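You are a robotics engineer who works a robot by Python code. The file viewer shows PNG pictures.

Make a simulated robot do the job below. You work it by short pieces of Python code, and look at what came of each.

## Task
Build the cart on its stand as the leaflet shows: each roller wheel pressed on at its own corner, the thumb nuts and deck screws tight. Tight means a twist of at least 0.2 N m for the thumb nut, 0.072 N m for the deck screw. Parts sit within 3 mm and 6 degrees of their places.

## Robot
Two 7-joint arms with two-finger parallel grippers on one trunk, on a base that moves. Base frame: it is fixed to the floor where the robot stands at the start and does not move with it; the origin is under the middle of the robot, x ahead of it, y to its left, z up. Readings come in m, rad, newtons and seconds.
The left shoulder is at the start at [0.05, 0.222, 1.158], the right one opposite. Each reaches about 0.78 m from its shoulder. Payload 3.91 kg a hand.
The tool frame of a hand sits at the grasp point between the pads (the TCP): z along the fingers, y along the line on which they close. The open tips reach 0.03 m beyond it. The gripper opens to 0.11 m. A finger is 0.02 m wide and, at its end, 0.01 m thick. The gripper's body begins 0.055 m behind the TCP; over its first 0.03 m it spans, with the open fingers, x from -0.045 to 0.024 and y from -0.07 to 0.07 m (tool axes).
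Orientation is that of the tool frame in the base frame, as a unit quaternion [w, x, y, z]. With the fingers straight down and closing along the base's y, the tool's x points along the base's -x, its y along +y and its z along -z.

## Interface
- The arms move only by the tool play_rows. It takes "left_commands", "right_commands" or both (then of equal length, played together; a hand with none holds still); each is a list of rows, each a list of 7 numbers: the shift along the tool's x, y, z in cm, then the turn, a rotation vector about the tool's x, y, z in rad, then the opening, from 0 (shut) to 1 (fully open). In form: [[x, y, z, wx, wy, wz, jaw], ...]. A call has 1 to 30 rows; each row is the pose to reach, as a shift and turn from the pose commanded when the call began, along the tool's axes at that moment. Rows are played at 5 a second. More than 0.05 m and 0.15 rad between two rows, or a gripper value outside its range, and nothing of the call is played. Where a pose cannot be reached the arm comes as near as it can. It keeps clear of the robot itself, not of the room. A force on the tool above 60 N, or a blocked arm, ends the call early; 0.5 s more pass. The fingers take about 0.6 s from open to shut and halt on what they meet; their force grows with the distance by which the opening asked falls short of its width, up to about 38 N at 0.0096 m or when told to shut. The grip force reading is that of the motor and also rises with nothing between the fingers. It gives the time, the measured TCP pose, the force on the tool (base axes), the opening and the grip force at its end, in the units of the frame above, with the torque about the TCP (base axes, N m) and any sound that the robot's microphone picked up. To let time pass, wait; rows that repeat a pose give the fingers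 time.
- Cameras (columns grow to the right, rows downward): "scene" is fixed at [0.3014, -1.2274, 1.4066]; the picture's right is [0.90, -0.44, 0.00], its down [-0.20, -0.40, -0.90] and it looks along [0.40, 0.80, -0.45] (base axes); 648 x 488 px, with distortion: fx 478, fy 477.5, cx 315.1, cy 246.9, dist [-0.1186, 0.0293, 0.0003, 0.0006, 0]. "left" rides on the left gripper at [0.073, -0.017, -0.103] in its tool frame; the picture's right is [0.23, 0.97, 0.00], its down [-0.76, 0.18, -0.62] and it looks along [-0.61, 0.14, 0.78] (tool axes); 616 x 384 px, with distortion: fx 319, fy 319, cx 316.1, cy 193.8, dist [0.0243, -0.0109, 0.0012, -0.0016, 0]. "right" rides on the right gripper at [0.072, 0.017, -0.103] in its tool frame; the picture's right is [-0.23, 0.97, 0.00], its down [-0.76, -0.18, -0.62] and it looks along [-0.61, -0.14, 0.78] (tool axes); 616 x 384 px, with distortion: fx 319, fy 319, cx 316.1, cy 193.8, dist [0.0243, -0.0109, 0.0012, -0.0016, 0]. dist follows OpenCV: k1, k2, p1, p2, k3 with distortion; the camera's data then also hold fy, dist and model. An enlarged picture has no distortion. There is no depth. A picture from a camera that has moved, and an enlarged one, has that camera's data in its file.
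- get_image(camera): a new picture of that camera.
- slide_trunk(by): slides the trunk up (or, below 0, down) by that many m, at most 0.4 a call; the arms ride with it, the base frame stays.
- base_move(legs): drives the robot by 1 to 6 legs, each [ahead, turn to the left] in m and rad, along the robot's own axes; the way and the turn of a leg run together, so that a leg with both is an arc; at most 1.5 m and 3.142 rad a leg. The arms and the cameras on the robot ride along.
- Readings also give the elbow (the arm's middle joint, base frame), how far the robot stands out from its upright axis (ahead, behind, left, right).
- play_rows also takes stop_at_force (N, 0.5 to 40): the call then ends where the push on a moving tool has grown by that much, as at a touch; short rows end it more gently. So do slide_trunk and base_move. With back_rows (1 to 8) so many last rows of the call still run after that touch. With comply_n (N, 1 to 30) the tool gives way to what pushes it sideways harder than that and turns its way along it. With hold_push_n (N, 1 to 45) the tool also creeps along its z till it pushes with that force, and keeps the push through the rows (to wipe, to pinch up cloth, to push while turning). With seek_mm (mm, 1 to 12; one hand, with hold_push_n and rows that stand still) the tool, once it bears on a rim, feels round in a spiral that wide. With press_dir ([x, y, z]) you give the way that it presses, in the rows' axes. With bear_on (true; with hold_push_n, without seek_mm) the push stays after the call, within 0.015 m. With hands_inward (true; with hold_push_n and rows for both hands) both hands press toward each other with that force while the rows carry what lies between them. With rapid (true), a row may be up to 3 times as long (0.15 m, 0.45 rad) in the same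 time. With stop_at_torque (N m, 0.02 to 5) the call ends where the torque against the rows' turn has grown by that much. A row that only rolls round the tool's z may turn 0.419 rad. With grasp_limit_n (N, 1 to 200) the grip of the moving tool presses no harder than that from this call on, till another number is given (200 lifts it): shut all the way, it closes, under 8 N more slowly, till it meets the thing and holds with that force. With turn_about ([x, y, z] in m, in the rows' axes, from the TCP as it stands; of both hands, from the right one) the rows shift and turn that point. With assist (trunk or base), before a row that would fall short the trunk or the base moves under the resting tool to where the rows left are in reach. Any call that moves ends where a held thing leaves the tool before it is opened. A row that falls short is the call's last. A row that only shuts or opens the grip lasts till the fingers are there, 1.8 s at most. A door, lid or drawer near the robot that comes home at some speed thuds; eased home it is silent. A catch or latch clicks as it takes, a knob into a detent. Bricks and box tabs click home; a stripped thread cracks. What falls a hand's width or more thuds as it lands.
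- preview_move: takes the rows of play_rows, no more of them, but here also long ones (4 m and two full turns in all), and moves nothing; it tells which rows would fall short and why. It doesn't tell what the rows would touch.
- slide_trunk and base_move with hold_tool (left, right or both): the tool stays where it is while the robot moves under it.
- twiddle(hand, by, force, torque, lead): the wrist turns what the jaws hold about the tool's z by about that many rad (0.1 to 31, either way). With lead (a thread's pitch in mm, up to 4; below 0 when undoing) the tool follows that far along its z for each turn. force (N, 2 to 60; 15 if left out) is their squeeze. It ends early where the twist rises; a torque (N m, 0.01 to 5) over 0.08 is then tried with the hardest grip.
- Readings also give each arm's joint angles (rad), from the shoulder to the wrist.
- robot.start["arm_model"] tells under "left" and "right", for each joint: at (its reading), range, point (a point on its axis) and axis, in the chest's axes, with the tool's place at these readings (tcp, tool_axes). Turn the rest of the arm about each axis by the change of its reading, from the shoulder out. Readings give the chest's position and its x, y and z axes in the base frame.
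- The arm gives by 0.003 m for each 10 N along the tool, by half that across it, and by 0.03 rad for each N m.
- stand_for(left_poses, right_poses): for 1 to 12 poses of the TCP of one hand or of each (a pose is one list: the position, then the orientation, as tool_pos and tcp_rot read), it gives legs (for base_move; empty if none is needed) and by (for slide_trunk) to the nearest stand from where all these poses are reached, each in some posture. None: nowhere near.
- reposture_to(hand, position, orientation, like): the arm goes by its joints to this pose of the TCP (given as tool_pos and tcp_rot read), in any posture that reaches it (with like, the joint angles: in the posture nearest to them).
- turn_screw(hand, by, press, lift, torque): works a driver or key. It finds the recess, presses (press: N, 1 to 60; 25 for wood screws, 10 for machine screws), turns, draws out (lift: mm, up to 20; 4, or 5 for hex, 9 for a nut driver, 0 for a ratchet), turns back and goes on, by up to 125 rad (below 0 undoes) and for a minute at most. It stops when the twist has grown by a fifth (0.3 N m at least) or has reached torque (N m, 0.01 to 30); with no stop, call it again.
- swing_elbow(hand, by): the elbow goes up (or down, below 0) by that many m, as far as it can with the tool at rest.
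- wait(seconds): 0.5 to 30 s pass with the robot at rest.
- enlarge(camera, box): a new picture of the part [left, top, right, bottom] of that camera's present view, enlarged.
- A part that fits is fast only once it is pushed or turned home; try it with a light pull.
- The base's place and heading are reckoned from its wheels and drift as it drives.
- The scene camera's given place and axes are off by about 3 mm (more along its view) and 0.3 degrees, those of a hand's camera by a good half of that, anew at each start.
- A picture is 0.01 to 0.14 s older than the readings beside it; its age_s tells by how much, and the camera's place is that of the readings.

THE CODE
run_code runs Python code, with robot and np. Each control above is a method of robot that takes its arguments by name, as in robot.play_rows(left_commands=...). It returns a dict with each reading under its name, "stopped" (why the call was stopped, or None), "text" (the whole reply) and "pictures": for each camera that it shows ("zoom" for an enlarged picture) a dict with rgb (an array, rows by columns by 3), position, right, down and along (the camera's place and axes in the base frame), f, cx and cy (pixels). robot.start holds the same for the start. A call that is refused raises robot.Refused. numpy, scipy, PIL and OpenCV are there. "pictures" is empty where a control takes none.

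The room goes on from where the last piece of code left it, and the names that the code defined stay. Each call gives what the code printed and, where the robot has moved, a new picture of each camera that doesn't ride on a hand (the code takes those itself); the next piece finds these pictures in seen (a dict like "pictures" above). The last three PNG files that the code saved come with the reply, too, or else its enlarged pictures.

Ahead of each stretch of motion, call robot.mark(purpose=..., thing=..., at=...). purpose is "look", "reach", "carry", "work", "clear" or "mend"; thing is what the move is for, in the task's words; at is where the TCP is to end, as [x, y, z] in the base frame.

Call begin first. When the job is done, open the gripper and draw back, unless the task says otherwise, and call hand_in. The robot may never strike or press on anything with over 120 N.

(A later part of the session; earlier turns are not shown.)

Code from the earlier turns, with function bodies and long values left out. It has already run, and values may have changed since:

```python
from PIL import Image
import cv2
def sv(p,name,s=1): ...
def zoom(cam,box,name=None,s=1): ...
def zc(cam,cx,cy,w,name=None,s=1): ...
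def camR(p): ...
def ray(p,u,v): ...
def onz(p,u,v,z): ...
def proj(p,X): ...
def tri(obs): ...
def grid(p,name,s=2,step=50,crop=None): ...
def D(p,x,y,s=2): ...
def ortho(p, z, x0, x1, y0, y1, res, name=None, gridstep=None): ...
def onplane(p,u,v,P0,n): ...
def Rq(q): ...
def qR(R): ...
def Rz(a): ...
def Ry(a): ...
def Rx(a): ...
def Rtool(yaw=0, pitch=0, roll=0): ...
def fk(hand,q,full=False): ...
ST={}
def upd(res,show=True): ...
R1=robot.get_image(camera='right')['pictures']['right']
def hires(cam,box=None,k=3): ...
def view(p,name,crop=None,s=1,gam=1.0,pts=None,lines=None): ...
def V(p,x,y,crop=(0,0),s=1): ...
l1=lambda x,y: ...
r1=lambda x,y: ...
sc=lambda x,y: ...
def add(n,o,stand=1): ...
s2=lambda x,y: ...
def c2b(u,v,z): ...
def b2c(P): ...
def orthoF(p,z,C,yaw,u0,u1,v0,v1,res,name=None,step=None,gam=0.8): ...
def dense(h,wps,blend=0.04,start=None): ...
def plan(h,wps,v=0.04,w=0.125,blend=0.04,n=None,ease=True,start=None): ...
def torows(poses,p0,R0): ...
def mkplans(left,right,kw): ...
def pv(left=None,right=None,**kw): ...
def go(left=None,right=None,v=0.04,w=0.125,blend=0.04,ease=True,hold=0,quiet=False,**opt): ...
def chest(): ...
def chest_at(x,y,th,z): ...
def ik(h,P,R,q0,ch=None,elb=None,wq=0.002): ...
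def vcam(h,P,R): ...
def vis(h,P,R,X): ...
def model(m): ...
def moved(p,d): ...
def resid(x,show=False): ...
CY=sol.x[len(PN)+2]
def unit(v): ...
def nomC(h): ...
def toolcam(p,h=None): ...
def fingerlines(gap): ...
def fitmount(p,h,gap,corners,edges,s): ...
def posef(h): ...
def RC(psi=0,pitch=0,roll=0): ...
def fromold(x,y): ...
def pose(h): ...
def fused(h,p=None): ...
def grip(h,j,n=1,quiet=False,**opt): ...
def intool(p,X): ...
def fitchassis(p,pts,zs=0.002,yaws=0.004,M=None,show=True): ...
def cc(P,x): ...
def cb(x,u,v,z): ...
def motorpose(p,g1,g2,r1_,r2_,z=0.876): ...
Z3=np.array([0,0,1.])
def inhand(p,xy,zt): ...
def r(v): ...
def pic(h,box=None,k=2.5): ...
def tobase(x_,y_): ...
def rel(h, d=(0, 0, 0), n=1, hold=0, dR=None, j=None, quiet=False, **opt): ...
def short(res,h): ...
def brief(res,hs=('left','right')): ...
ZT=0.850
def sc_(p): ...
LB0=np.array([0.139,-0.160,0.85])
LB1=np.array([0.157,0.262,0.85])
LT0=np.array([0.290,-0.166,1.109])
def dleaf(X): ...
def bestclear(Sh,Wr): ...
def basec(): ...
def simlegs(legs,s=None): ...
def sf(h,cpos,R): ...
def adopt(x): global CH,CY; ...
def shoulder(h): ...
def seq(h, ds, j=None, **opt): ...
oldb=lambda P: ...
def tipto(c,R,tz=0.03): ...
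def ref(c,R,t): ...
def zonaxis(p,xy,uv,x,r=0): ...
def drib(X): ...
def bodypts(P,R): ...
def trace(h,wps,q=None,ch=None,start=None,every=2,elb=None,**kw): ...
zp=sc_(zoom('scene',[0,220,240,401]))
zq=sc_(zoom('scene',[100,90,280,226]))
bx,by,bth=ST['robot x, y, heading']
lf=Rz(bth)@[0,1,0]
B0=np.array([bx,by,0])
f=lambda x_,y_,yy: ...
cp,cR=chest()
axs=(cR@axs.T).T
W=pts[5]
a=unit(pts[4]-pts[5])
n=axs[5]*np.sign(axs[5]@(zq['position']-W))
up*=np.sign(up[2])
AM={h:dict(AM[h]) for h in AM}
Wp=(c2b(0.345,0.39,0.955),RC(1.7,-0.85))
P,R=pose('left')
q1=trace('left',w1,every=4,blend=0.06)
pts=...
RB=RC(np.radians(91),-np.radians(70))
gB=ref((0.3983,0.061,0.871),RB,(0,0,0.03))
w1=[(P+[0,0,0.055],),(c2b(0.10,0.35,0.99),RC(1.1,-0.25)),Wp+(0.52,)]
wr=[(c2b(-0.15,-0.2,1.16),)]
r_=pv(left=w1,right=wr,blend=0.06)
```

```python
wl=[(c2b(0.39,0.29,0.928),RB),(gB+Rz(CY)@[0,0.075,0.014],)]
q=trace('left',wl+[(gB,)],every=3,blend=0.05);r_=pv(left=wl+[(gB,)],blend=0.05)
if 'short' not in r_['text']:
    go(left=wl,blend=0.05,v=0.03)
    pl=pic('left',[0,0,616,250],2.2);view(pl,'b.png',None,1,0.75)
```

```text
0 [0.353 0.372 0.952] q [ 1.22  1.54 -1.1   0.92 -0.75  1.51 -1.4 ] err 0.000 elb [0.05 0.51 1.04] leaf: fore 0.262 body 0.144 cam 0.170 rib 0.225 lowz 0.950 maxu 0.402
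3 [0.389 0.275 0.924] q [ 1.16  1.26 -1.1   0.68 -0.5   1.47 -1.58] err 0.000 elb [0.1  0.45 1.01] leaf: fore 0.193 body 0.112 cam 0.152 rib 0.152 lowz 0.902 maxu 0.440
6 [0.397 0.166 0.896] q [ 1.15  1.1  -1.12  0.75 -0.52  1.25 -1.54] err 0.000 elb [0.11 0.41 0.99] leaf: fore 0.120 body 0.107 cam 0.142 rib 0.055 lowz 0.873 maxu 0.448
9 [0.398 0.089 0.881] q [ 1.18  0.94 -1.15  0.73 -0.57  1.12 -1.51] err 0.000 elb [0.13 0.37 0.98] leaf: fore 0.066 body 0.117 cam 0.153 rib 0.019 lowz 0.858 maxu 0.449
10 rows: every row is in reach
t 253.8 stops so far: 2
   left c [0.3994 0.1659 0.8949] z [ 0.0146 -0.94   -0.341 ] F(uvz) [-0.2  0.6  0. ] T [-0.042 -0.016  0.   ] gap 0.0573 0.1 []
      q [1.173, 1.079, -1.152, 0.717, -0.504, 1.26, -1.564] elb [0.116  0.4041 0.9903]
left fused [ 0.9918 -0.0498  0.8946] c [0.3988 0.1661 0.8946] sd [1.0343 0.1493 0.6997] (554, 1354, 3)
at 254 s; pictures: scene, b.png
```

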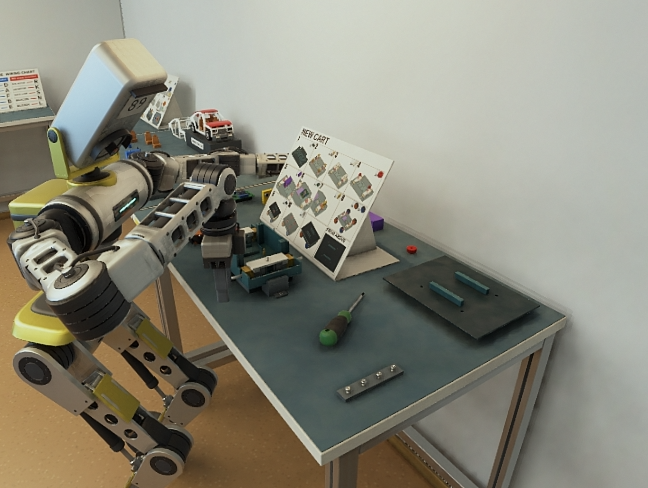

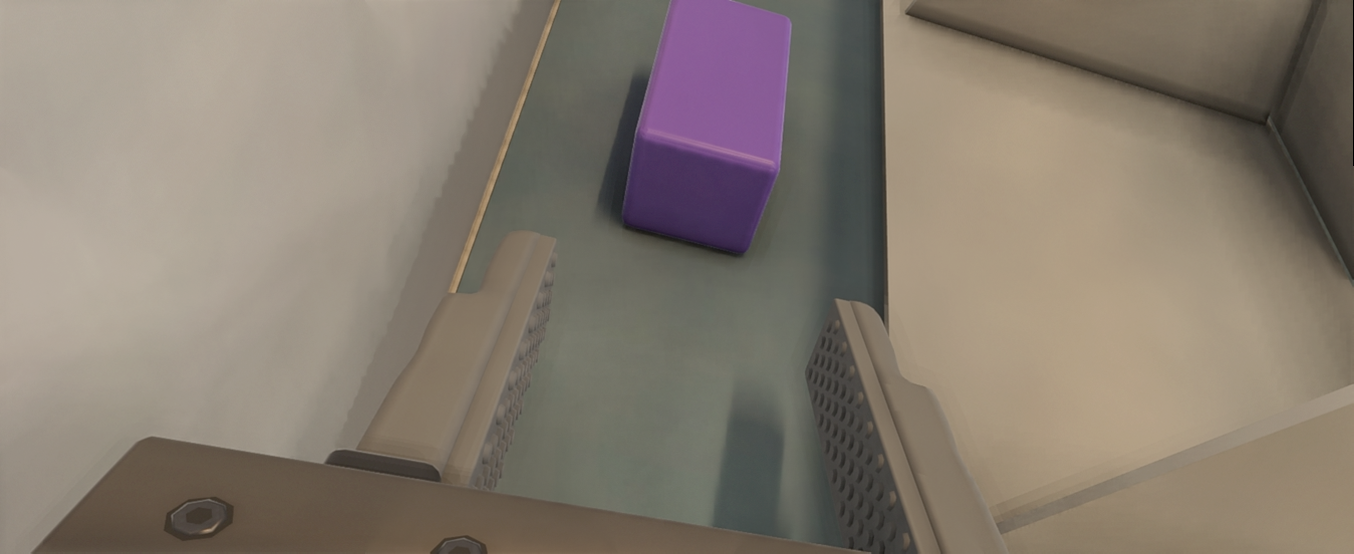

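```python
b1,b2=b2c(onz(pl,623,225,ZT)),b2c(onz(pl,748,256,ZT));print(b1,b2)
for z in(0.880,0.882,0.884): print(z,[b2c(onz(pl,*xy,z)) for xy in[(637,131),(782,168),(792,16)]])
print('rib',b2c(onz(pl,1000,527,0.88)),b2c(onz(pl,906,14,0.852)))
ub=(b1[0]+b2[0])/2;vb=(b1[1]+b2[1])/2
gB=ref((ub+0.0005,vb-0.022,0.872),RB,(0,0,0.03));print(b2c(gB))
r_=go(left=[(gB+Rz(CY)@[0,0.025,0.003],),(gB,)],v=0.006,stop_at_force=5)
if not r_['stopped']: grip('left',0)
pl=pic('left',[100,0,500,250],2.2);view(pl,'b.png',None,1,0.75)
```

```text
[0.4177 0.0806 0.85  ] [0.3796 0.0816 0.85  ]
0.88 [array([0.4183, 0.0779, 0.88  ]), array([0.379 , 0.0784, 0.88  ]), array([0.3775, 0.0018, 0.88  ])]
0.882 [array([0.4182, 0.0806, 0.882 ]), array([0.3796, 0.0811, 0.882 ]), array([0.3781, 0.0059, 0.882 ])]
0.884 [array([0.4182, 0.0834, 0.884 ]), array([0.3802, 0.0838, 0.884 ]), array([0.3788, 0.0099, 0.884 ])]
rib [0.3301 0.1736 0.88  ] [ 0.3179 -0.0812  0.852 ]
[0.3987 0.0873 0.8823]
t 257.5 stops so far: 2
   left c [0.3988 0.0862 0.8832] z [ 0.0146 -0.9398 -0.3413] F(uvz) [0.5 1.  0.1] T [0.012 0.019 0.02 ] gap 0.0573 0.0 []
      q [1.197, 0.934, -1.164, 0.716, -0.559, 1.127, -1.52] elb [0.1259 0.365  0.9809]
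t 258.5 stops so far: 2
   left c [0.3981 0.0854 0.8816] z [ 0.0131 -0.9405 -0.3396] F(uvz) [0.3 0.7 0.6] T [0.021 0.008 0.   ] gap 0.0384 37.7 [('left_mean force', [-0.15, 0.07, 0.24]), ('right_mean force', [0.08, 0.01, 0.18])]
      q [1.194, 0.932, -1.162, 0.714, -0.557, 1.129, -1.52] elb [0.1263 0.3626 0.981 ]
left fused [ 0.9993 -0.1291  0.8818] c [0.3975 0.0864 0.8818] sd [1.0348 1.2801 0.2544] (554, 881, 3)
at 259 s; pictures: scene, b.png
```

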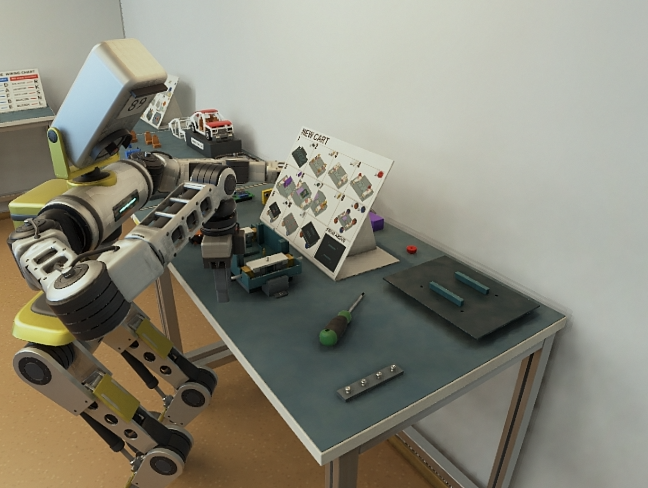

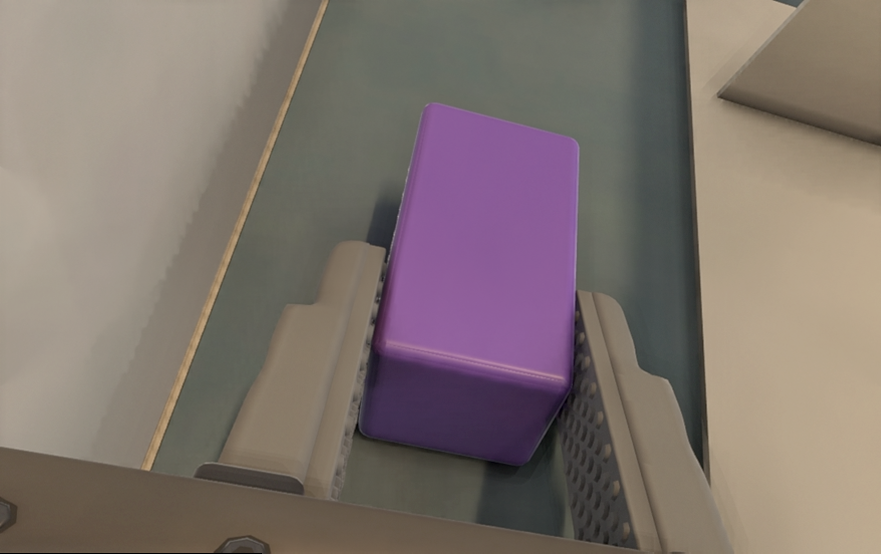

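```python
cs=np.array([onz(pl,*xy,0.882) for xy in[(424,102),(580,137),(571,384),(379,343)]]);bc=cs.mean(0);print(b2c(bc),np.linalg.norm(cs[0]-cs[3]),np.linalg.norm(cs[0]-cs[1]))
bT=intool(pl,bc)
P,R=pose('left');Rs=Rz(np.radians(-8))@R
pS=ref((0.055,0.213,0.882),Rs,bT)
wl=[(P+Rz(CY)@[0,0.04,0.015],),(c2b(0.392,0.29,0.935),),(c2b(0.36,0.40,0.96),R),(c2b(0.10,0.385,0.965),Rs),(pS+[0,0,0.045],),(pS+[0,0,0.007],)]
q=trace('left',wl,every=3,blend=0.04,v=0.035);r_=pv(left=wl,blend=0.04)
```

```text
[0.3977 0.0435 0.882 ] 0.07244910453262496 0.038466170123808305
0 [0.398 0.104 0.888] q [ 1.19  0.98 -1.16  0.75 -0.55  1.15 -1.51] err 0.000 elb [0.12 0.38 0.98] leaf: fore 0.077 body 0.113 cam 0.149 rib 0.019 lowz 0.865 maxu 0.449
3 [0.395 0.203 0.915] q [ 1.17  1.17 -1.13  0.75 -0.5   1.32 -1.55] err 0.000 elb [0.11 0.43 1.  ] leaf: fore 0.146 body 0.103 cam 0.133 rib 0.087 lowz 0.891 maxu 0.446
6 [0.387 0.303 0.938] q [ 1.21  1.26 -1.11  0.57 -0.5   1.59 -1.61] err 0.000 elb [0.1  0.45 1.01] leaf: fore 0.206 body 0.124 cam 0.168 rib 0.180 lowz 0.914 maxu 0.439
9 [0.349 0.393 0.959] q [ 1.16  1.43 -1.1   0.56 -0.44  1.76 -1.65] err 0.000 elb [0.07 0.49 1.03] leaf: fore 0.272 body 0.183 cam 0.226 rib 0.266 lowz 0.935 maxu 0.400
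12 [0.247 0.393 0.962] q [ 0.92  1.91 -1.3   1.27 -0.04  1.5  -1.83] err 0.000 elb [-0.02  0.56  1.1 ] leaf: fore 0.314 body 0.179 cam 0.214 rib 0.265 lowz 0.938 maxu 0.305
15 [0.144 0.388 0.964] q [ 0.97  2.21 -1.46  1.7   0.01  1.43 -1.96] err 0.000 elb [-0.1   0.58  1.14] leaf: fore 0.318 body 0.172 cam 0.230 rib 0.268 lowz 0.940 maxu 0.209
18 [0.081 0.322 0.947] q [ 0.99  2.33 -1.51  2.08 -0.01  1.18 -2.  ] err 0.000 elb [-0.14  0.58  1.15] leaf: fore 0.272 body 0.130 cam 0.202 rib 0.238 lowz 0.923 maxu 0.148
21 [0.061 0.256 0.901] q [ 0.99  2.2  -1.6   2.26 -0.02  0.87 -2.08] err 0.000 elb [-0.1   0.58  1.13] leaf: fore 0.211 body 0.070 cam 0.158 rib 0.215 lowz 0.877 maxu 0.128
22 [0.061 0.256 0.889] q [ 1.    2.17 -1.65  2.25 -0.02  0.86 -2.11] err 0.000 elb [-0.1   0.58  1.12] leaf: fore 0.207 body 0.066 cam 0.153 rib 0.218 lowz 0.865 maxu 0.128
20 rows: every row is in reach
at 259 s; pictures: scene
```

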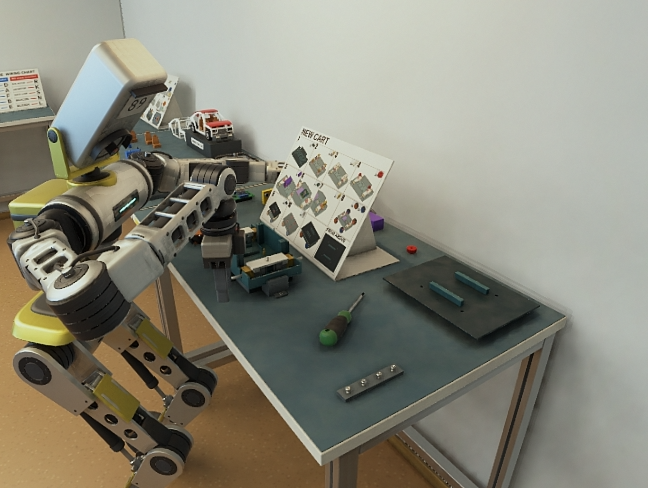

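```python
robot.mark(purpose='carry',thing='battery',at=pS.tolist())
r_=go(left=wl,blend=0.04,v=0.03)
pl=pic('left',[100,0,500,250],2.2);view(pl,'b.png',None,1,0.75)
```

```text
t 264.3 stops so far: 2
   left c [0.0605 0.2535 0.8899] z [-0.1112 -0.9326 -0.3433] F(uvz) [-0.   0.7 -0.9] T [0.034 0.036 0.01 ] gap 0.0385 37.3 []
      q [1.161, 2.176, -1.733, 2.248, -0.15, 0.852, -1.99] elb [-0.1113  0.5853  1.1025]
left fused [0.6455 0.0003 0.8899] c [0.0599 0.2536 0.8899] sd [0.7521 0.32   0.1124] (554, 881, 3)
at 264 s; pictures: scene, b.png
```

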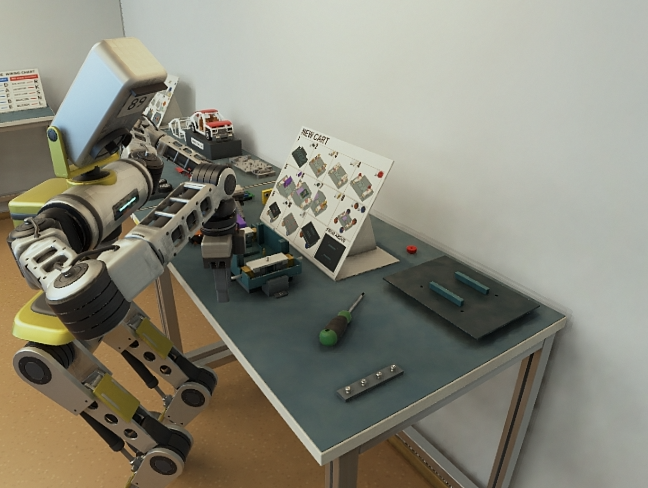

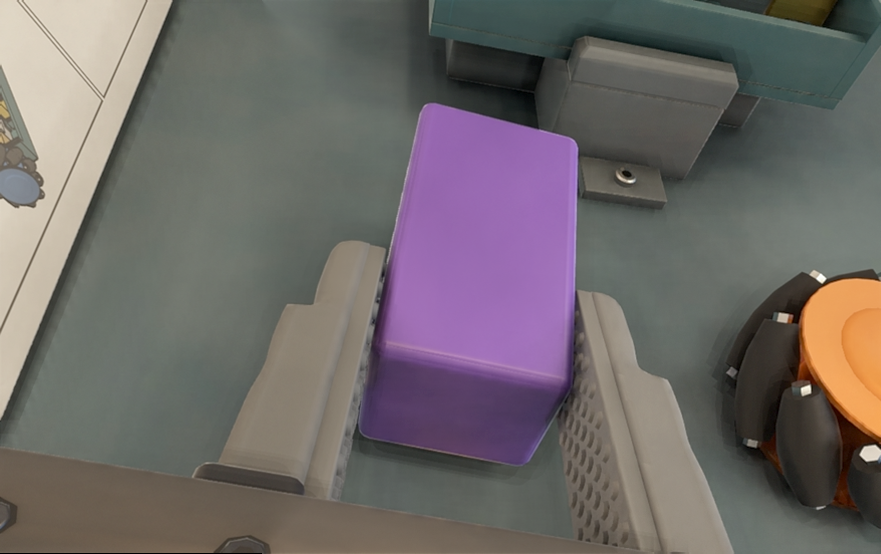

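```python
r_=seq('left',[(0,0,-z) for z in(0.003,0.0055,0.008,0.010)],stop_at_force=4)
P,R=pose('left');bb=P+R@bT;print(b2c(bb))
robot.mark(purpose='reach',thing='battery',at=[bb[0],bb[1],0.896])
grip('left',0.52,quiet=True)
res=upd(robot.slide_trunk(by=0.125,hold_tool='left'),False)
wl=[(np.array([bb[0],bb[1],0.905])+Rz(CY)@[0.002,0.02,0],RC(np.radians(83),-0.6)),(np.array([bb[0],bb[1],0.91]),RC(np.radians(83)))]
r_=pv(left=wl,blend=0.01)
if 'short' not in r_['text']:
    go(left=wl,blend=0.01)
    pl=pic('left',[130,0,500,250],2.2);view(pl,'b.png',None,1,0.75)
```

```text
t 265.9 stops so far: 2 | stopped in row 4 (left hand): the force on the tool changed by as much as was asked; the commanded pose now lies on the row's line, as far along as the tool got
   left c [0.0612 0.2533 0.8819] z [-0.113  -0.9336 -0.3401] F(uvz) [0.2 1.  0.1] T [-0.018  0.022 -0.03 ] gap 0.0385 37.1 []
[0.0556 0.2108 0.8821]
12 rows: every row is in reach
t 271.7 stops so far: 2
   left c [0.0545 0.2099 0.9098] z [-0.0037  0.0018 -1.    ] F(uvz) [0.7 0.3 0.3] T [-0.044 -0.035  0.   ] gap 0.0576 0.0 []
      q [0.145, 1.26, -0.36, 2.431, -1.923, 1.674, -0.101] elb [0.0424 0.4995 1.0762]
left fused [ 0.6441 -0.0433  0.9099] c [0.0538 0.2104 0.9099] sd [1.2862 0.476  0.2532] (553, 815, 3)
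at 272 s; pictures: scene, b.png
```

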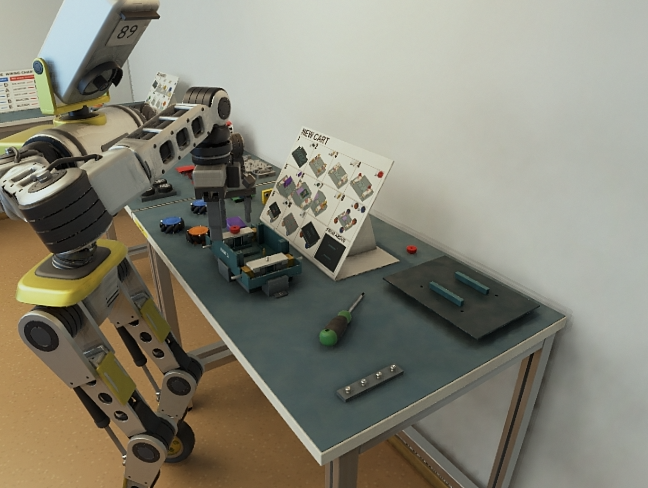

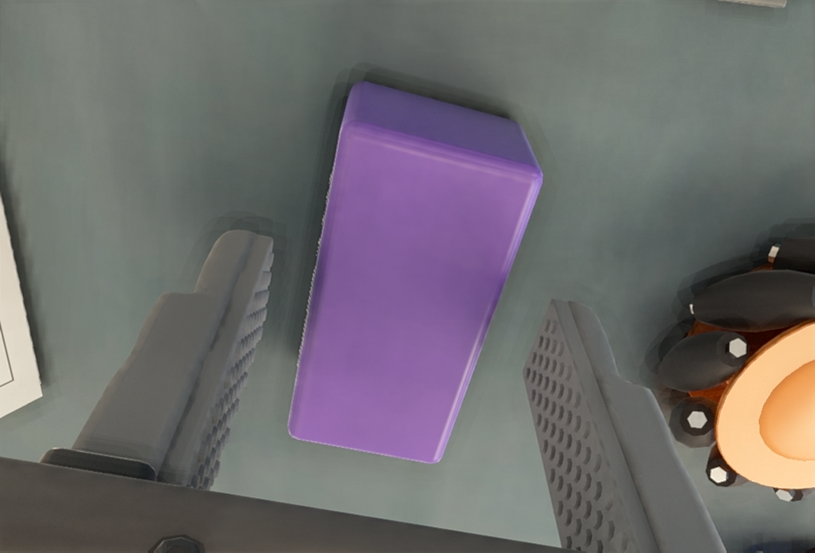

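```python
cs=np.array([onz(pl,*xy,0.881) for xy in[(342,124),(543,175),(439,464),(288,436)]]);bc=cs.mean(0);print(intool(pl,bc),np.linalg.norm(cs[0]-cs[3]))
d=Rz(-CY)@(bc-pl['P']);d[2]=0
r_=seq('left',[d*0.5+[0,0,-0.007],d*0.8+[0,0,0.896-pl['P'][2]]])
grip('left',0)
pl=pic('left',[130,0,500,250],2.2);view(pl,'b.png',None,1,0.75);BATPIC=pl
P,R=pose('left')
wl=[(P+Rz(CY)@[0.01,0,0.05],),(c2b(0.06,0.10,1.03),RC(0.2))]
r_=pv(left=wl)
legs=[[-0.04,0],[-0.06,-0.83],[0.175,0],[0.062,2.05]];simlegs(legs)
```

```text
[-0.0029 -0.0014  0.0289] 0.07402561320848171
t 272.6 stops so far: 2
   left c [0.0561 0.2125 0.8967] z [-0.0024  0.0013 -1.    ] F(uvz) [0.1 0.9 0.2] T [-0.008  0.021  0.   ] gap 0.0576 0.1 []
t 273.5 stops so far: 2
   left c [0.0561 0.2125 0.8968] z [-0.0039  0.0001 -1.    ] F(uvz) [-0.8  0.5  0. ] T [-0.04   0.004  0.04 ] gap 0.0383 37.6 [('left_mean force', [-0.07, -0.14, -0.15]), ('right_mean force', [0.06, 0.13, -0.04])]
      q [0.108, 1.265, -0.377, 2.414, -1.963, 1.63, -0.119] elb [0.0384 0.4981 1.0784]
left fused [ 0.6457 -0.0411  0.8969] c [0.0557 0.2124 0.8969] sd [0.7763 0.5108 0.3458] (553, 815, 3)
13 rows: every row is in reach
[-0.3678  0.1795 -0.6702]
[-0.395   0.2311 -1.5002]
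[-0.3827  0.0565 -1.5002]
[-0.3367  0.0329  0.5498]
at 274 s; pictures: scene, b.png
```

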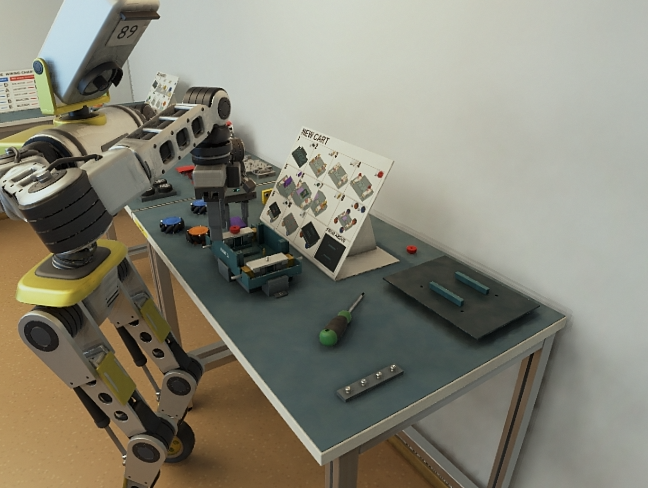

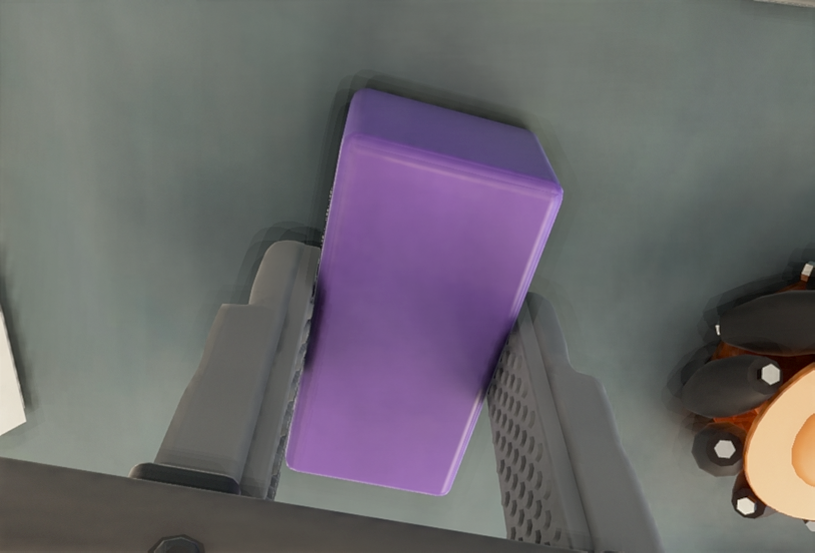

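```python
cs=np.array([onz(pl,*xy,0.881) for xy in[(342,134),(563,190),(447,496),(286,468)]]);batT=intool(pl,cs.mean(0));print(batT)
robot.mark(purpose='carry',thing='battery',at=c2b(0.06,0.10,1.03).tolist())
go(left=[(P+Rz(CY)@[0.015,0,0.075],),(c2b(0.06,0.10,1.03),RC(0.2))])
robot.mark(purpose='reach',thing='thumb nut',at=c2b(0.38,-0.15,0.88).tolist())
res=upd(robot.base_move(legs=legs),False);brief(res);print(basec())
p=pic('right',[0,0,616,250],2.2);view(p,'b.png',None,1,0.8)
```

```text
[-0.001  -0.0005  0.0159]
t 276.6 stops so far: 2
   left c [0.0608 0.1008 1.029 ] z [-0.0003  0.0023 -1.    ] F(uvz) [-0.1  0.1 -0.4] T [ 0.016 -0.042 -0.03 ] gap 0.0383 38.5 []
      q [1.349, 0.969, -1.127, 2.213, -1.515, 1.854, -1.038] elb [0.1299 0.3716 1.1366]
t 285.4 stops so far: 2
   left c [-0.1399  0.3846  1.0283] z [-0.0025  0.0001 -1.    ] F(uvz) [-0.7 -0.  -1.9] T [-0.033 -0.027  0.01 ] gap 0.0383 37.2 []
      q [1.346, 0.969, -1.127, 2.213, -1.517, 1.854, -1.038] elb [-0.3623  0.5495  1.1352]
t  
   right c [0.0625 0.0776 1.0904] z [-0.001 -0.002 -1.   ] F(uvz) [ 0.2  0.1 -0.7] T [0.004 0.04  0.01 ] gap 0.0408 0.0 []
      q [1.714, 0.803, -1.342, 2.04, -1.325, 1.819, -2.032] elb [ 0.1062 -0.1982  1.2041]
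[-0.3305  0.0379  0.5208]
right fused [ 0.6671 -0.1741  1.0902] c [0.0624 0.0779 1.0902] sd [0.5934 0.7358 0.4202] (554, 1354, 3)
at 285 s; pictures: scene, b.png
```

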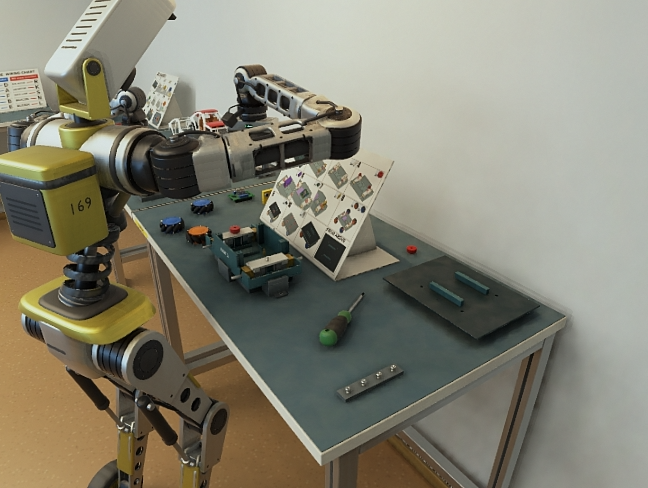

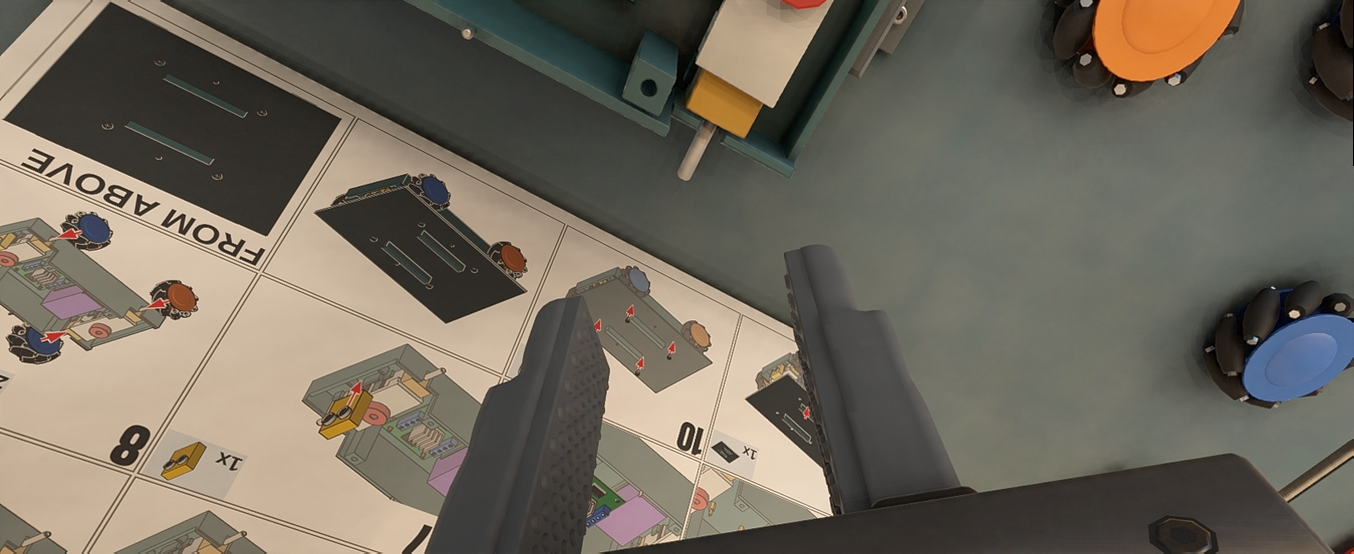

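```python
x=fitchassis(p,{'postFL':(648,89),'pinF':(466,34),'screwL':(901,15),(0.0885,0.088,0.895):(685,176)},yaws=0.02);adopt(x)
zt_=zc('scene',237,233,30,'c.png',1.0)
HS=hires('scene',[262,172,378,262],6);HS=sc_(HS)
def leafview(p,s0,s1,t0,t1,res,name):
    o=np.array([0.612,-0.2598,0]);f=lambda c:o+Rz(0.1037)@c
    A=f(LB1);a=unit(f(LB0)-A);b=unit(f(LT0)-f(LB0))
    ss=np.arange(s0,s1,res);ts=np.arange(t1,t0,-res);T,S=np.meshgrid(ts,ss,indexing='ij')
    uv=proj(p,A+S.reshape(-1,1)*a+T.reshape(-1,1)*b).astype(np.float32)
    im=cv2.remap(p['rgb'],uv[:,0].reshape(S.shape),uv[:,1].reshape(S.shape),cv2.INTER_CUBIC);Image.fromarray((255*(im/255.)**0.75).astype(np.uint8)).save(name)
leafview(HS,0.10,0.32,0.09,0.195,0.00017,'a.png');leafview(HS,0.31,0.425,0.09,0.195,0.00014,'b.png')
```

```text
chassis offset (u,v,z) mm [-0.2133 -0.3638  1.2769] yaw -0.0022 res [ 1.3 -1.1  0.1 -0.4 -1.6 -0.7 -0.1  2.6  0.6 -0.1]
CH [ 0.6134 -0.2587  0.    ] 0.10705239098123176 base [-0.3303  0.0376  0.5229]
at 285 s; pictures: c.png, a.png, b.png
```

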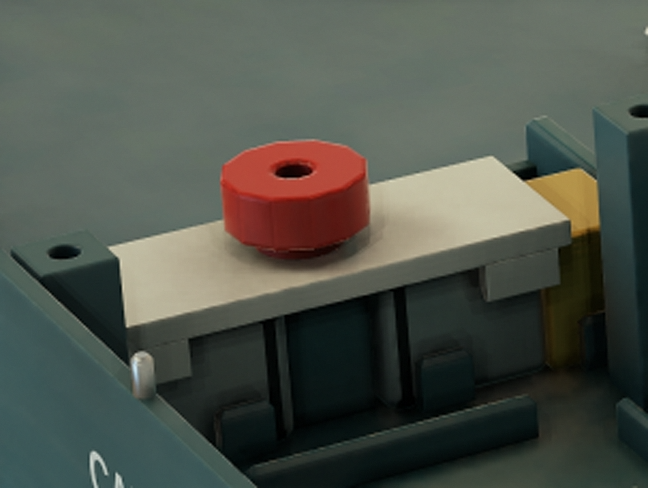

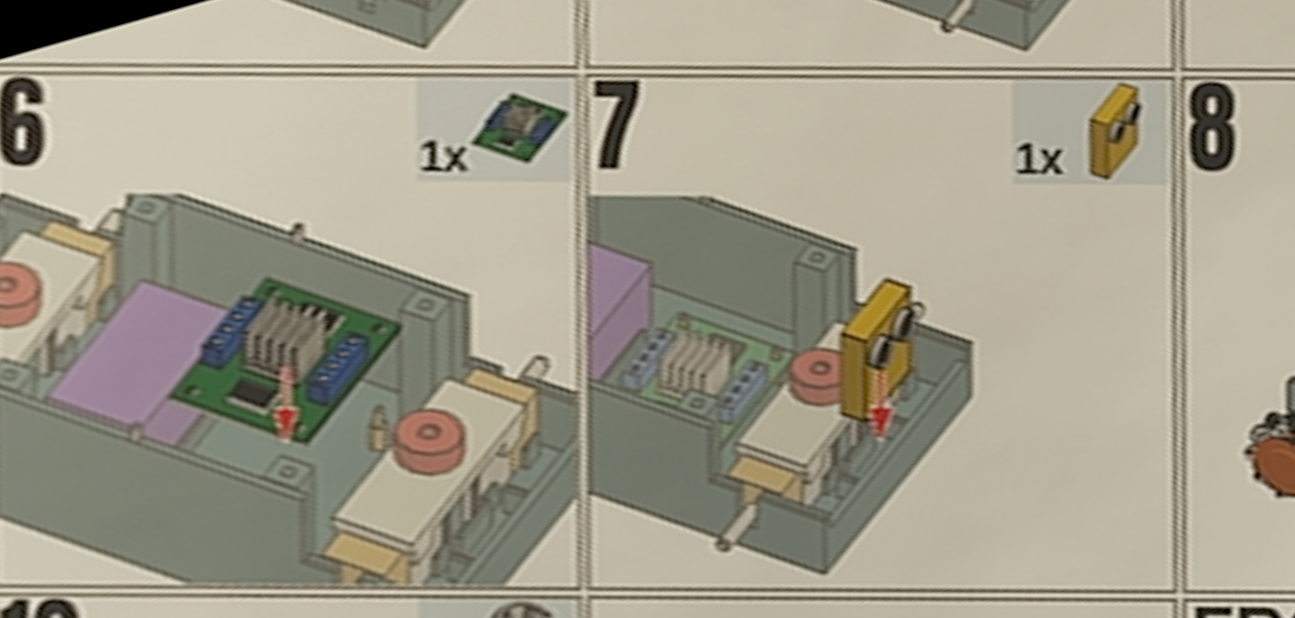

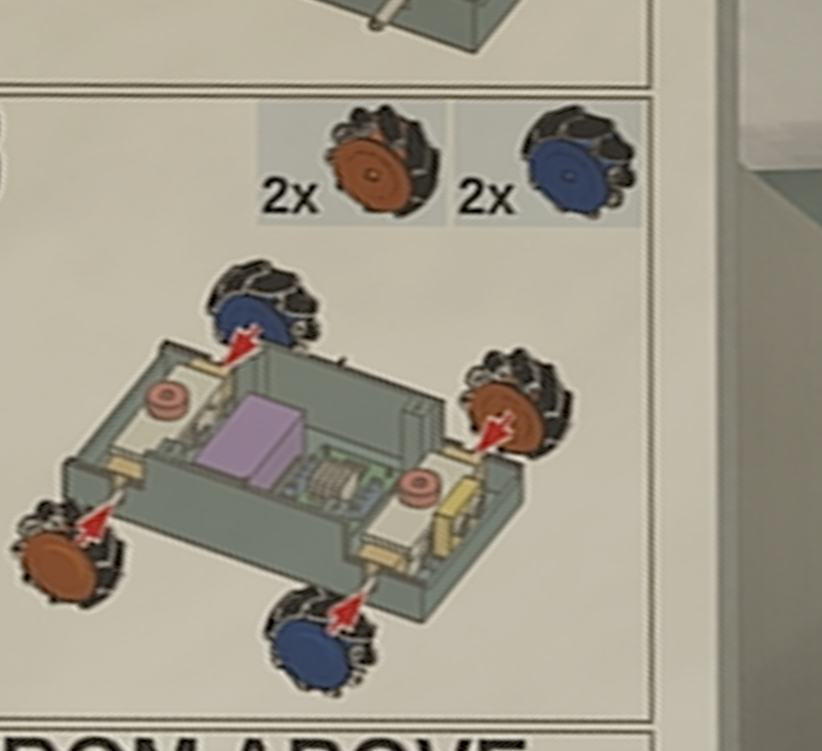

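```python
RN=RC(np.radians(-122),-np.radians(45))
gN=ref((0.381,-0.146,0.8550),RN,(-0.01,0,0.03));preN=gN-RN[:,2]*0.06+[0,0,0.008]
wr=[(c2b(0.06,-0.24,1.04),RC(-0.7,-0.2)),(c2b(0.25,-0.31,0.98),RC(-1.8,-0.65)),(preN,RN,0.42)]
q=trace('right',wr+[(gN,)],every=2,blend=0.08);r_=pv(right=wr+[(gN,)],blend=0.08)
```

```text
0 [0.062 0.063 1.088] q [ 1.71  0.86 -1.34  2.07 -1.31  1.82 -1.99] err 0.000 elb [ 0.1  -0.21  1.2 ] leaf: fore 0.214 body 0.163 cam 0.314 rib 0.199 lowz 1.142 maxu 0.131
2 [0.062 0.009 1.079] q [ 1.69  1.07 -1.33  2.18 -1.27  1.81 -1.84] err 0.000 elb [ 0.08 -0.27  1.19] leaf: fore 0.238 body 0.158 cam 0.311 rib 0.161 lowz 1.131 maxu 0.129
4 [ 0.061 -0.046  1.071] q [ 1.68  1.3  -1.33  2.26 -1.24  1.8  -1.75] err 0.000 elb [ 0.04 -0.33  1.19] leaf: fore 0.256 body 0.157 cam 0.305 rib 0.153 lowz 1.120 maxu 0.123
6 [ 0.061 -0.101  1.062] q [ 1.66  1.53 -1.33  2.29 -1.22  1.8  -1.71] err 0.000 elb [-0.01 -0.37  1.18] leaf: fore 0.253 body 0.156 cam 0.294 rib 0.153 lowz 1.110 maxu 0.123
8 [ 0.061 -0.156  1.053] q [ 1.65  1.75 -1.35  2.28 -1.23  1.8  -1.7 ] err 0.000 elb [-0.06 -0.41  1.17] leaf: fore 0.243 body 0.139 cam 0.280 rib 0.145 lowz 1.099 maxu 0.135
10 [ 0.067 -0.204  1.044] q [ 1.63  1.91 -1.38  2.21 -1.24  1.78 -1.7 ] err 0.000 elb [-0.11 -0.42  1.17] leaf: fore 0.238 body 0.123 cam 0.258 rib 0.164 lowz 1.088 maxu 0.149
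12 [ 0.088 -0.239  1.033] q [ 1.61  1.98 -1.43  2.06 -1.24  1.73 -1.68] err 0.000 elb [-0.13 -0.43  1.17] leaf: fore 0.234 body 0.123 cam 0.225 rib 0.185 lowz 1.073 maxu 0.173
14 [ 0.119 -0.261  1.021] q [ 1.61  1.97 -1.49  1.89 -1.21  1.65 -1.64] err 0.000 elb [-0.12 -0.42  1.17] leaf: fore 0.232 body 0.122 cam 0.188 rib 0.183 lowz 1.056 maxu 0.200
16 [ 0.158 -0.276  1.009] q [ 1.61  1.91 -1.56  1.69 -1.14  1.56 -1.58] err 0.000 elb [-0.11 -0.42  1.17] leaf: fore 0.235 body 0.113 cam 0.155 rib 0.190 lowz 1.037 maxu 0.229
18 [ 0.197 -0.29   0.997] q [ 1.61  1.85 -1.63  1.5  -1.06  1.46 -1.52] err 0.000 elb [-0.09 -0.42  1.17] leaf: fore 0.245 body 0.129 cam 0.139 rib 0.212 lowz 1.019 maxu 0.252
20 [ 0.24  -0.292  0.982] q [ 1.61  1.77 -1.71  1.34 -0.94  1.33 -1.45] err 0.000 elb [-0.07 -0.41  1.17] leaf: fore 0.247 body 0.140 cam 0.133 rib 0.225 lowz 0.999 maxu 0.288
22 [ 0.292 -0.262  0.961] q [ 1.59  1.64 -1.81  1.25 -0.8   1.09 -1.33] err 0.000 elb [-0.04 -0.39  1.16] leaf: fore 0.214 body 0.096 cam 0.114 rib 0.182 lowz 0.973 maxu 0.334
24 [ 0.34  -0.206  0.938] q [ 1.54  1.49 -1.88  1.22 -0.69  0.82 -1.22] err 0.000 elb [ 0.   -0.37  1.16] leaf: fore 0.156 body 0.061 cam 0.094 rib 0.118 lowz 0.946 maxu 0.375
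26 [ 0.369 -0.165  0.894] q [ 1.41  1.31 -1.9   1.09 -0.52  0.69 -1.31] err 0.000 elb [ 0.04 -0.33  1.15] leaf: fore 0.121 body 0.066 cam 0.115 rib 0.078 lowz 0.901 maxu 0.401
27 [ 0.374 -0.158  0.883] q [ 1.38  1.27 -1.89  1.05 -0.48  0.67 -1.33] err 0.000 elb [ 0.05 -0.32  1.14] leaf: fore 0.116 body 0.072 cam 0.123 rib 0.072 lowz 0.890 maxu 0.406
28 rows: every row is in reach
at 285 s; pictures: scene
```

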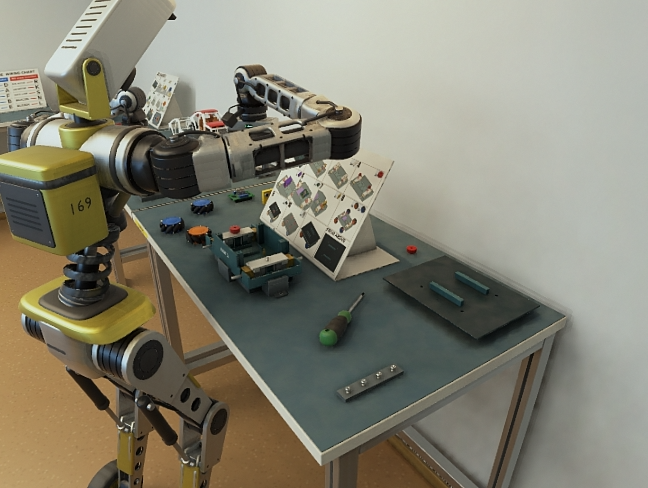

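```python
go(right=wr,blend=0.08,w=0.14)
p=pic('right',[100,0,616,250],2.2);view(p,'b.png',None,1,0.8)
```

```text
t 290.8 stops so far: 2
   right c [ 0.35   -0.1958  0.9324] z [ 0.3754  0.5973 -0.7087] F(uvz) [ 0.7 -0.1 -0.3] T [ 0.03  -0.003  0.02 ] gap 0.0452 0.0 []
      q [1.426, 1.454, -1.782, 1.208, -0.689, 0.766, -1.194] elb [ 0.0127 -0.3597  1.1601]
right fused [ 0.9826 -0.4154  0.9327] c [ 0.3504 -0.1953  0.9327] sd [0.372  0.8491 0.2964] (553, 1136, 3)
at 291 s; pictures: scene, b.png
```

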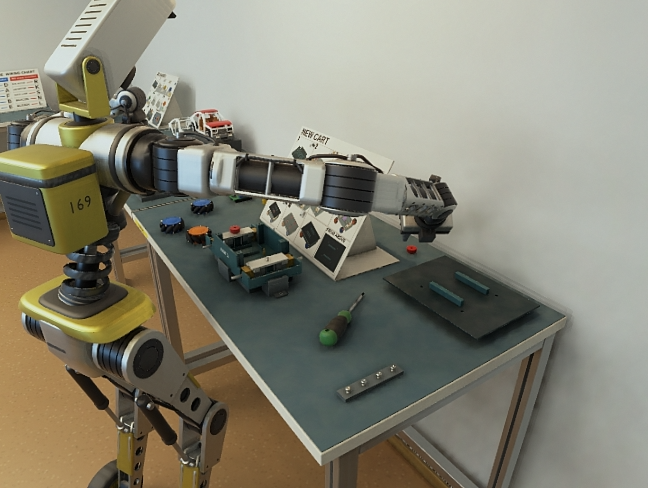

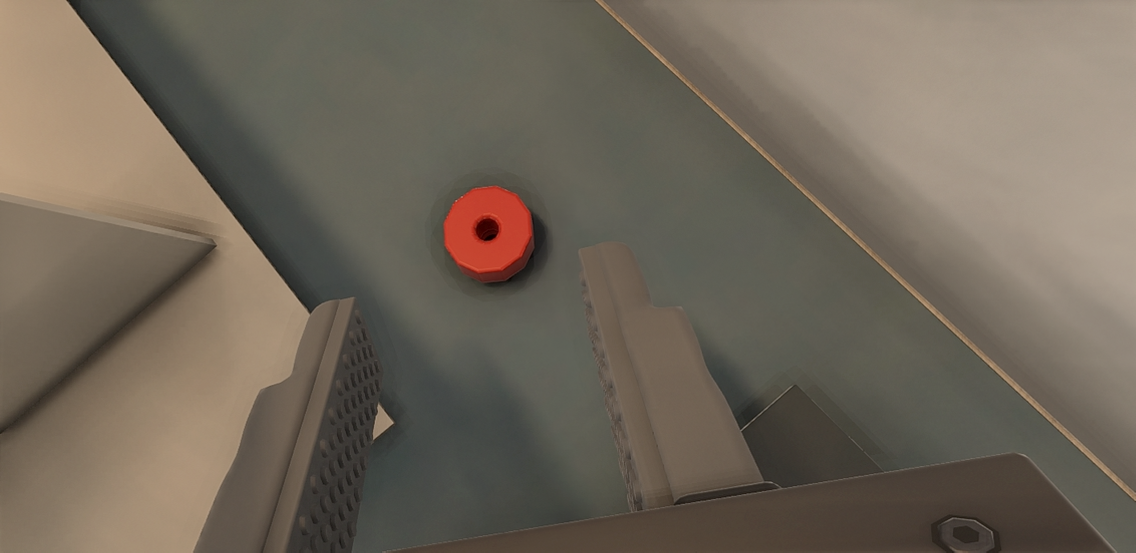

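```python
n1=b2c(onz(p,487,229,0.8644));print(n1,'deck corner',[b2c(onz(p,795,385,z)) for z in(0.866,0.872,0.878)])
gN=ref((n1[0],n1[1],0.8545),RN,(-0.01,0,0.03))
go(right=[(gN-RN[:,2]*0.02+[0,0,0.003],RN,0.38),(gN,)],v=0.02)
grip('right',0)
p=pic('right',[200,40,450,250],2.5);view(p,'b.png',None,1,0.8)
P,R=pose('right')
for nm,(x_,y_,z) in dict(butt=(583,130,.866),neck=(697,256,.866),tip=(797,345,.853)).items(): print(nm,oldb(onz(*D(R1,x_,y_),z)))
for hd in(-70,-90):
    Rs=Rz(np.radians(hd+122))@R;pS=ref((0.055,-0.175,0.8644),Rs,intool(p,c2b(*n1)))
    wr=[(P-R[:,2]*0.06+[0,0,.012],),(c2b(0.26,-0.30,0.97),R),(c2b(0.08,-0.25,0.96),Rs),(pS+[0,0,0.04],Rs),(pS+[0,0,0.007],)]
    q=trace('right',wr,every=3,blend=0.05)
```

```text
[ 0.383  -0.147   0.8644] deck corner [array([ 0.4122, -0.2356,  0.866 ]), array([ 0.4104, -0.2351,  0.872 ]), array([ 0.4085, -0.2347,  0.878 ])]
t 292.3 stops so far: 2
   right c [ 0.3758 -0.1584  0.884 ] z [ 0.3756  0.599  -0.7072] F(uvz) [-0.2  0.1  0.6] T [-0.012 -0.019  0.02 ] gap 0.0419 0.0 []
      q [1.346, 1.26, -1.85, 1.035, -0.497, 0.684, -1.328] elb [ 0.0498 -0.3217  1.1412]
t 292.8 stops so far: 2
   right c [ 0.3759 -0.1578  0.8835] z [ 0.3765  0.6018 -0.7044] F(uvz) [ 0.2 -1.2  0.2] T [ 0.02  -0.002  0.   ] gap 0.0248 38.1 [('left_mean force', [-0.27, 0.2, -1.36]), ('right_mean force', [0.09, 0.12, 0.63])]
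      q [1.34, 1.26, -1.845, 1.035, -0.489, 0.682, -1.337] elb [ 0.0488 -0.3196  1.1409]
right fused [ 1.0039 -0.3753  0.8835] c [ 0.3758 -0.1577  0.8835] sd [0.7805 0.2449 0.0631] (526, 625, 3)
butt [-0.0177 -0.3425  0.866 ]
neck [ 0.0659 -0.2972  0.866 ]
tip [ 0.1528 -0.2429  0.853 ]
0 [ 0.369 -0.169  0.9  ] q [ 1.39  1.32 -1.86  1.09 -0.54  0.7  -1.3 ] err 0.000 elb [ 0.04 -0.33  1.15] leaf: fore 0.124 body 0.065 cam 0.113 rib 0.082 lowz 0.907 maxu 0.401
3 [ 0.308 -0.246  0.954] q [ 1.55  1.66 -1.84  1.34 -0.74  0.85 -1.21] err 0.000 elb [-0.04 -0.39  1.17] leaf: fore 0.198 body 0.075 cam 0.113 rib 0.157 lowz 0.960 maxu 0.340
6 [ 0.219 -0.288  0.968] q [ 1.58  1.91 -1.81  1.48 -0.75  1.1  -1.42] err 0.000 elb [-0.11 -0.42  1.17] leaf: fore 0.269 body 0.145 cam 0.159 rib 0.234 lowz 0.974 maxu 0.260
9 [ 0.147 -0.269  0.964] q [ 1.58  1.99 -1.82  1.61 -0.77  1.31 -1.65] err 0.000 elb [-0.13 -0.43  1.17] leaf: fore 0.266 body 0.131 cam 0.163 rib 0.220 lowz 0.970 maxu 0.200
12 [ 0.074 -0.229  0.948] q [ 1.55  2.04 -1.86  1.84 -0.83  1.37 -1.8 ] err 0.000 elb [-0.15 -0.43  1.17] leaf: fore 0.234 body 0.110 cam 0.172 rib 0.205 lowz 0.955 maxu 0.161
15 [ 0.059 -0.187  0.89 ] q [ 1.54  1.95 -2.07  1.91 -0.85  1.11 -1.83] err 0.000 elb [-0.12 -0.42  1.16] leaf: fore 0.191 body 0.071 cam 0.142 rib 0.201 lowz 0.897 maxu 0.147
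0 [ 0.369 -0.169  0.9  ] q [ 1.39  1.32 -1.86  1.09 -0.54  0.7  -1.3 ] err 0.000 elb [ 0.04 -0.33  1.15] leaf: fore 0.124 body 0.065 cam 0.113 rib 0.082 lowz 0.907 maxu 0.401
3 [ 0.308 -0.246  0.954] q [ 1.55  1.66 -1.84  1.34 -0.74  0.85 -1.21] err 0.000 elb [-0.04 -0.39  1.17] leaf: fore 0.198 body 0.075 cam 0.112 rib 0.157 lowz 0.960 maxu 0.340
6 [ 0.21  -0.286  0.967] q [ 1.57  1.96 -1.8   1.56 -0.77  1.04 -1.36] err 0.000 elb [-0.12 -0.42  1.17] leaf: fore 0.270 body 0.144 cam 0.160 rib 0.233 lowz 0.974 maxu 0.249
9 [ 0.098 -0.254  0.96 ] q [ 1.55  2.17 -1.82  1.86 -0.81  1.19 -1.57] err 0.000 elb [-0.18 -0.43  1.17] leaf: fore 0.279 body 0.138 cam 0.183 rib 0.230 lowz 0.967 maxu 0.149
12 [ 0.055 -0.188  0.904] q [ 1.54  2.14 -2.05  2.07 -0.91  0.91 -1.57] err 0.000 elb [-0.18 -0.43  1.17] leaf: fore 0.232 body 0.096 cam 0.160 rib 0.216 lowz 0.911 maxu 0.106
13 [ 0.055 -0.188  0.89 ] q [ 1.55  2.12 -2.11  2.05 -0.9   0.88 -1.61] err 0.000 elb [-0.17 -0.43  1.16] leaf: fore 0.227 body 0.091 cam 0.153 rib 0.220 lowz 0.897 maxu 0.106
at 293 s; pictures: scene, b.png
```

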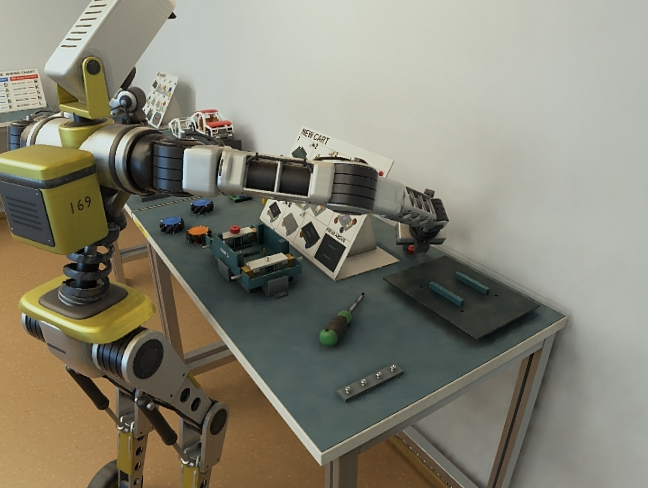

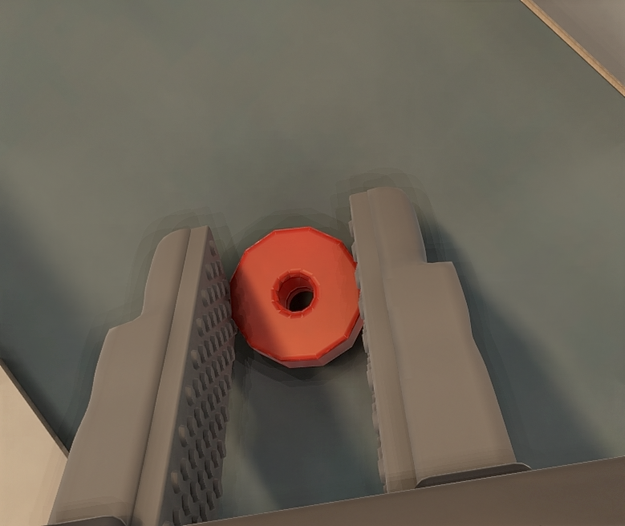

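```python
nT=intool(p,onz(p,295,294,0.8644));upT=p['R'].T@Z3;print(nT)
Rs=Rz(np.radians(-92+122))@R;pS=ref((0,-0.0877,0.9435),Rs,nT)
wr=[(P-R[:,2]*0.06+[0,0,.012],),(c2b(0.26,-0.30,0.97),R),(c2b(0.06,-0.22,0.985),Rs),(pS+[0,0,0.022],Rs),(pS,)]
q=trace('right',wr,every=4,blend=0.05);r_=pv(right=wr,blend=0.05)
if 'short' not in r_['text']:
    robot.mark(purpose='carry',thing='thumb nut',at=(pS-[0,0,.012]).tolist())
    go(right=wr,blend=0.05,v=0.035)
    p=pic('right',[100,0,520,250],3);view(p,'b.png',None,1,0.8)
```

```text
[-0.0041  0.      0.0229]
0 [ 0.369 -0.169  0.9  ] q [ 1.39  1.32 -1.86  1.09 -0.54  0.7  -1.3 ] err 0.000 elb [ 0.04 -0.33  1.15] leaf: fore 0.124 body 0.065 cam 0.113 rib 0.082 lowz 0.907 maxu 0.401
4 [ 0.283 -0.273  0.962] q [ 1.57  1.76 -1.82  1.39 -0.76  0.9  -1.23] err 0.000 elb [-0.07 -0.41  1.17] leaf: fore 0.230 body 0.100 cam 0.136 rib 0.188 lowz 0.969 maxu 0.315
8 [ 0.141 -0.252  0.979] q [ 1.55  2.12 -1.76  1.83 -0.82  1.09 -1.37] err 0.000 elb [-0.17 -0.43  1.17] leaf: fore 0.271 body 0.134 cam 0.166 rib 0.219 lowz 0.986 maxu 0.186
12 [ 0.028 -0.157  0.985] q [ 1.48  2.3  -1.75  2.34 -0.93  0.99 -1.28] err 0.000 elb [-0.22 -0.43  1.18] leaf: fore 0.268 body 0.142 cam 0.217 rib 0.206 lowz 0.992 maxu 0.079
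15 [-0.001 -0.101  0.963] q [ 1.45  2.22 -1.88  2.51 -1.14  0.75 -1.09] err 0.001 elb [-0.2  -0.43  1.19] leaf: fore 0.259 body 0.138 cam 0.231 rib 0.216 lowz 0.969 maxu 0.051
16 rows: right hand would fall short: row 15 (row 15: joint 4 at its end (1 is at the shoulder); short by 0.007 m and 0.0 rad; another posture of the arm reaches the last pose; with assist the robot looks for a place from which the rows are in reach)
at 293 s; pictures: scene
```

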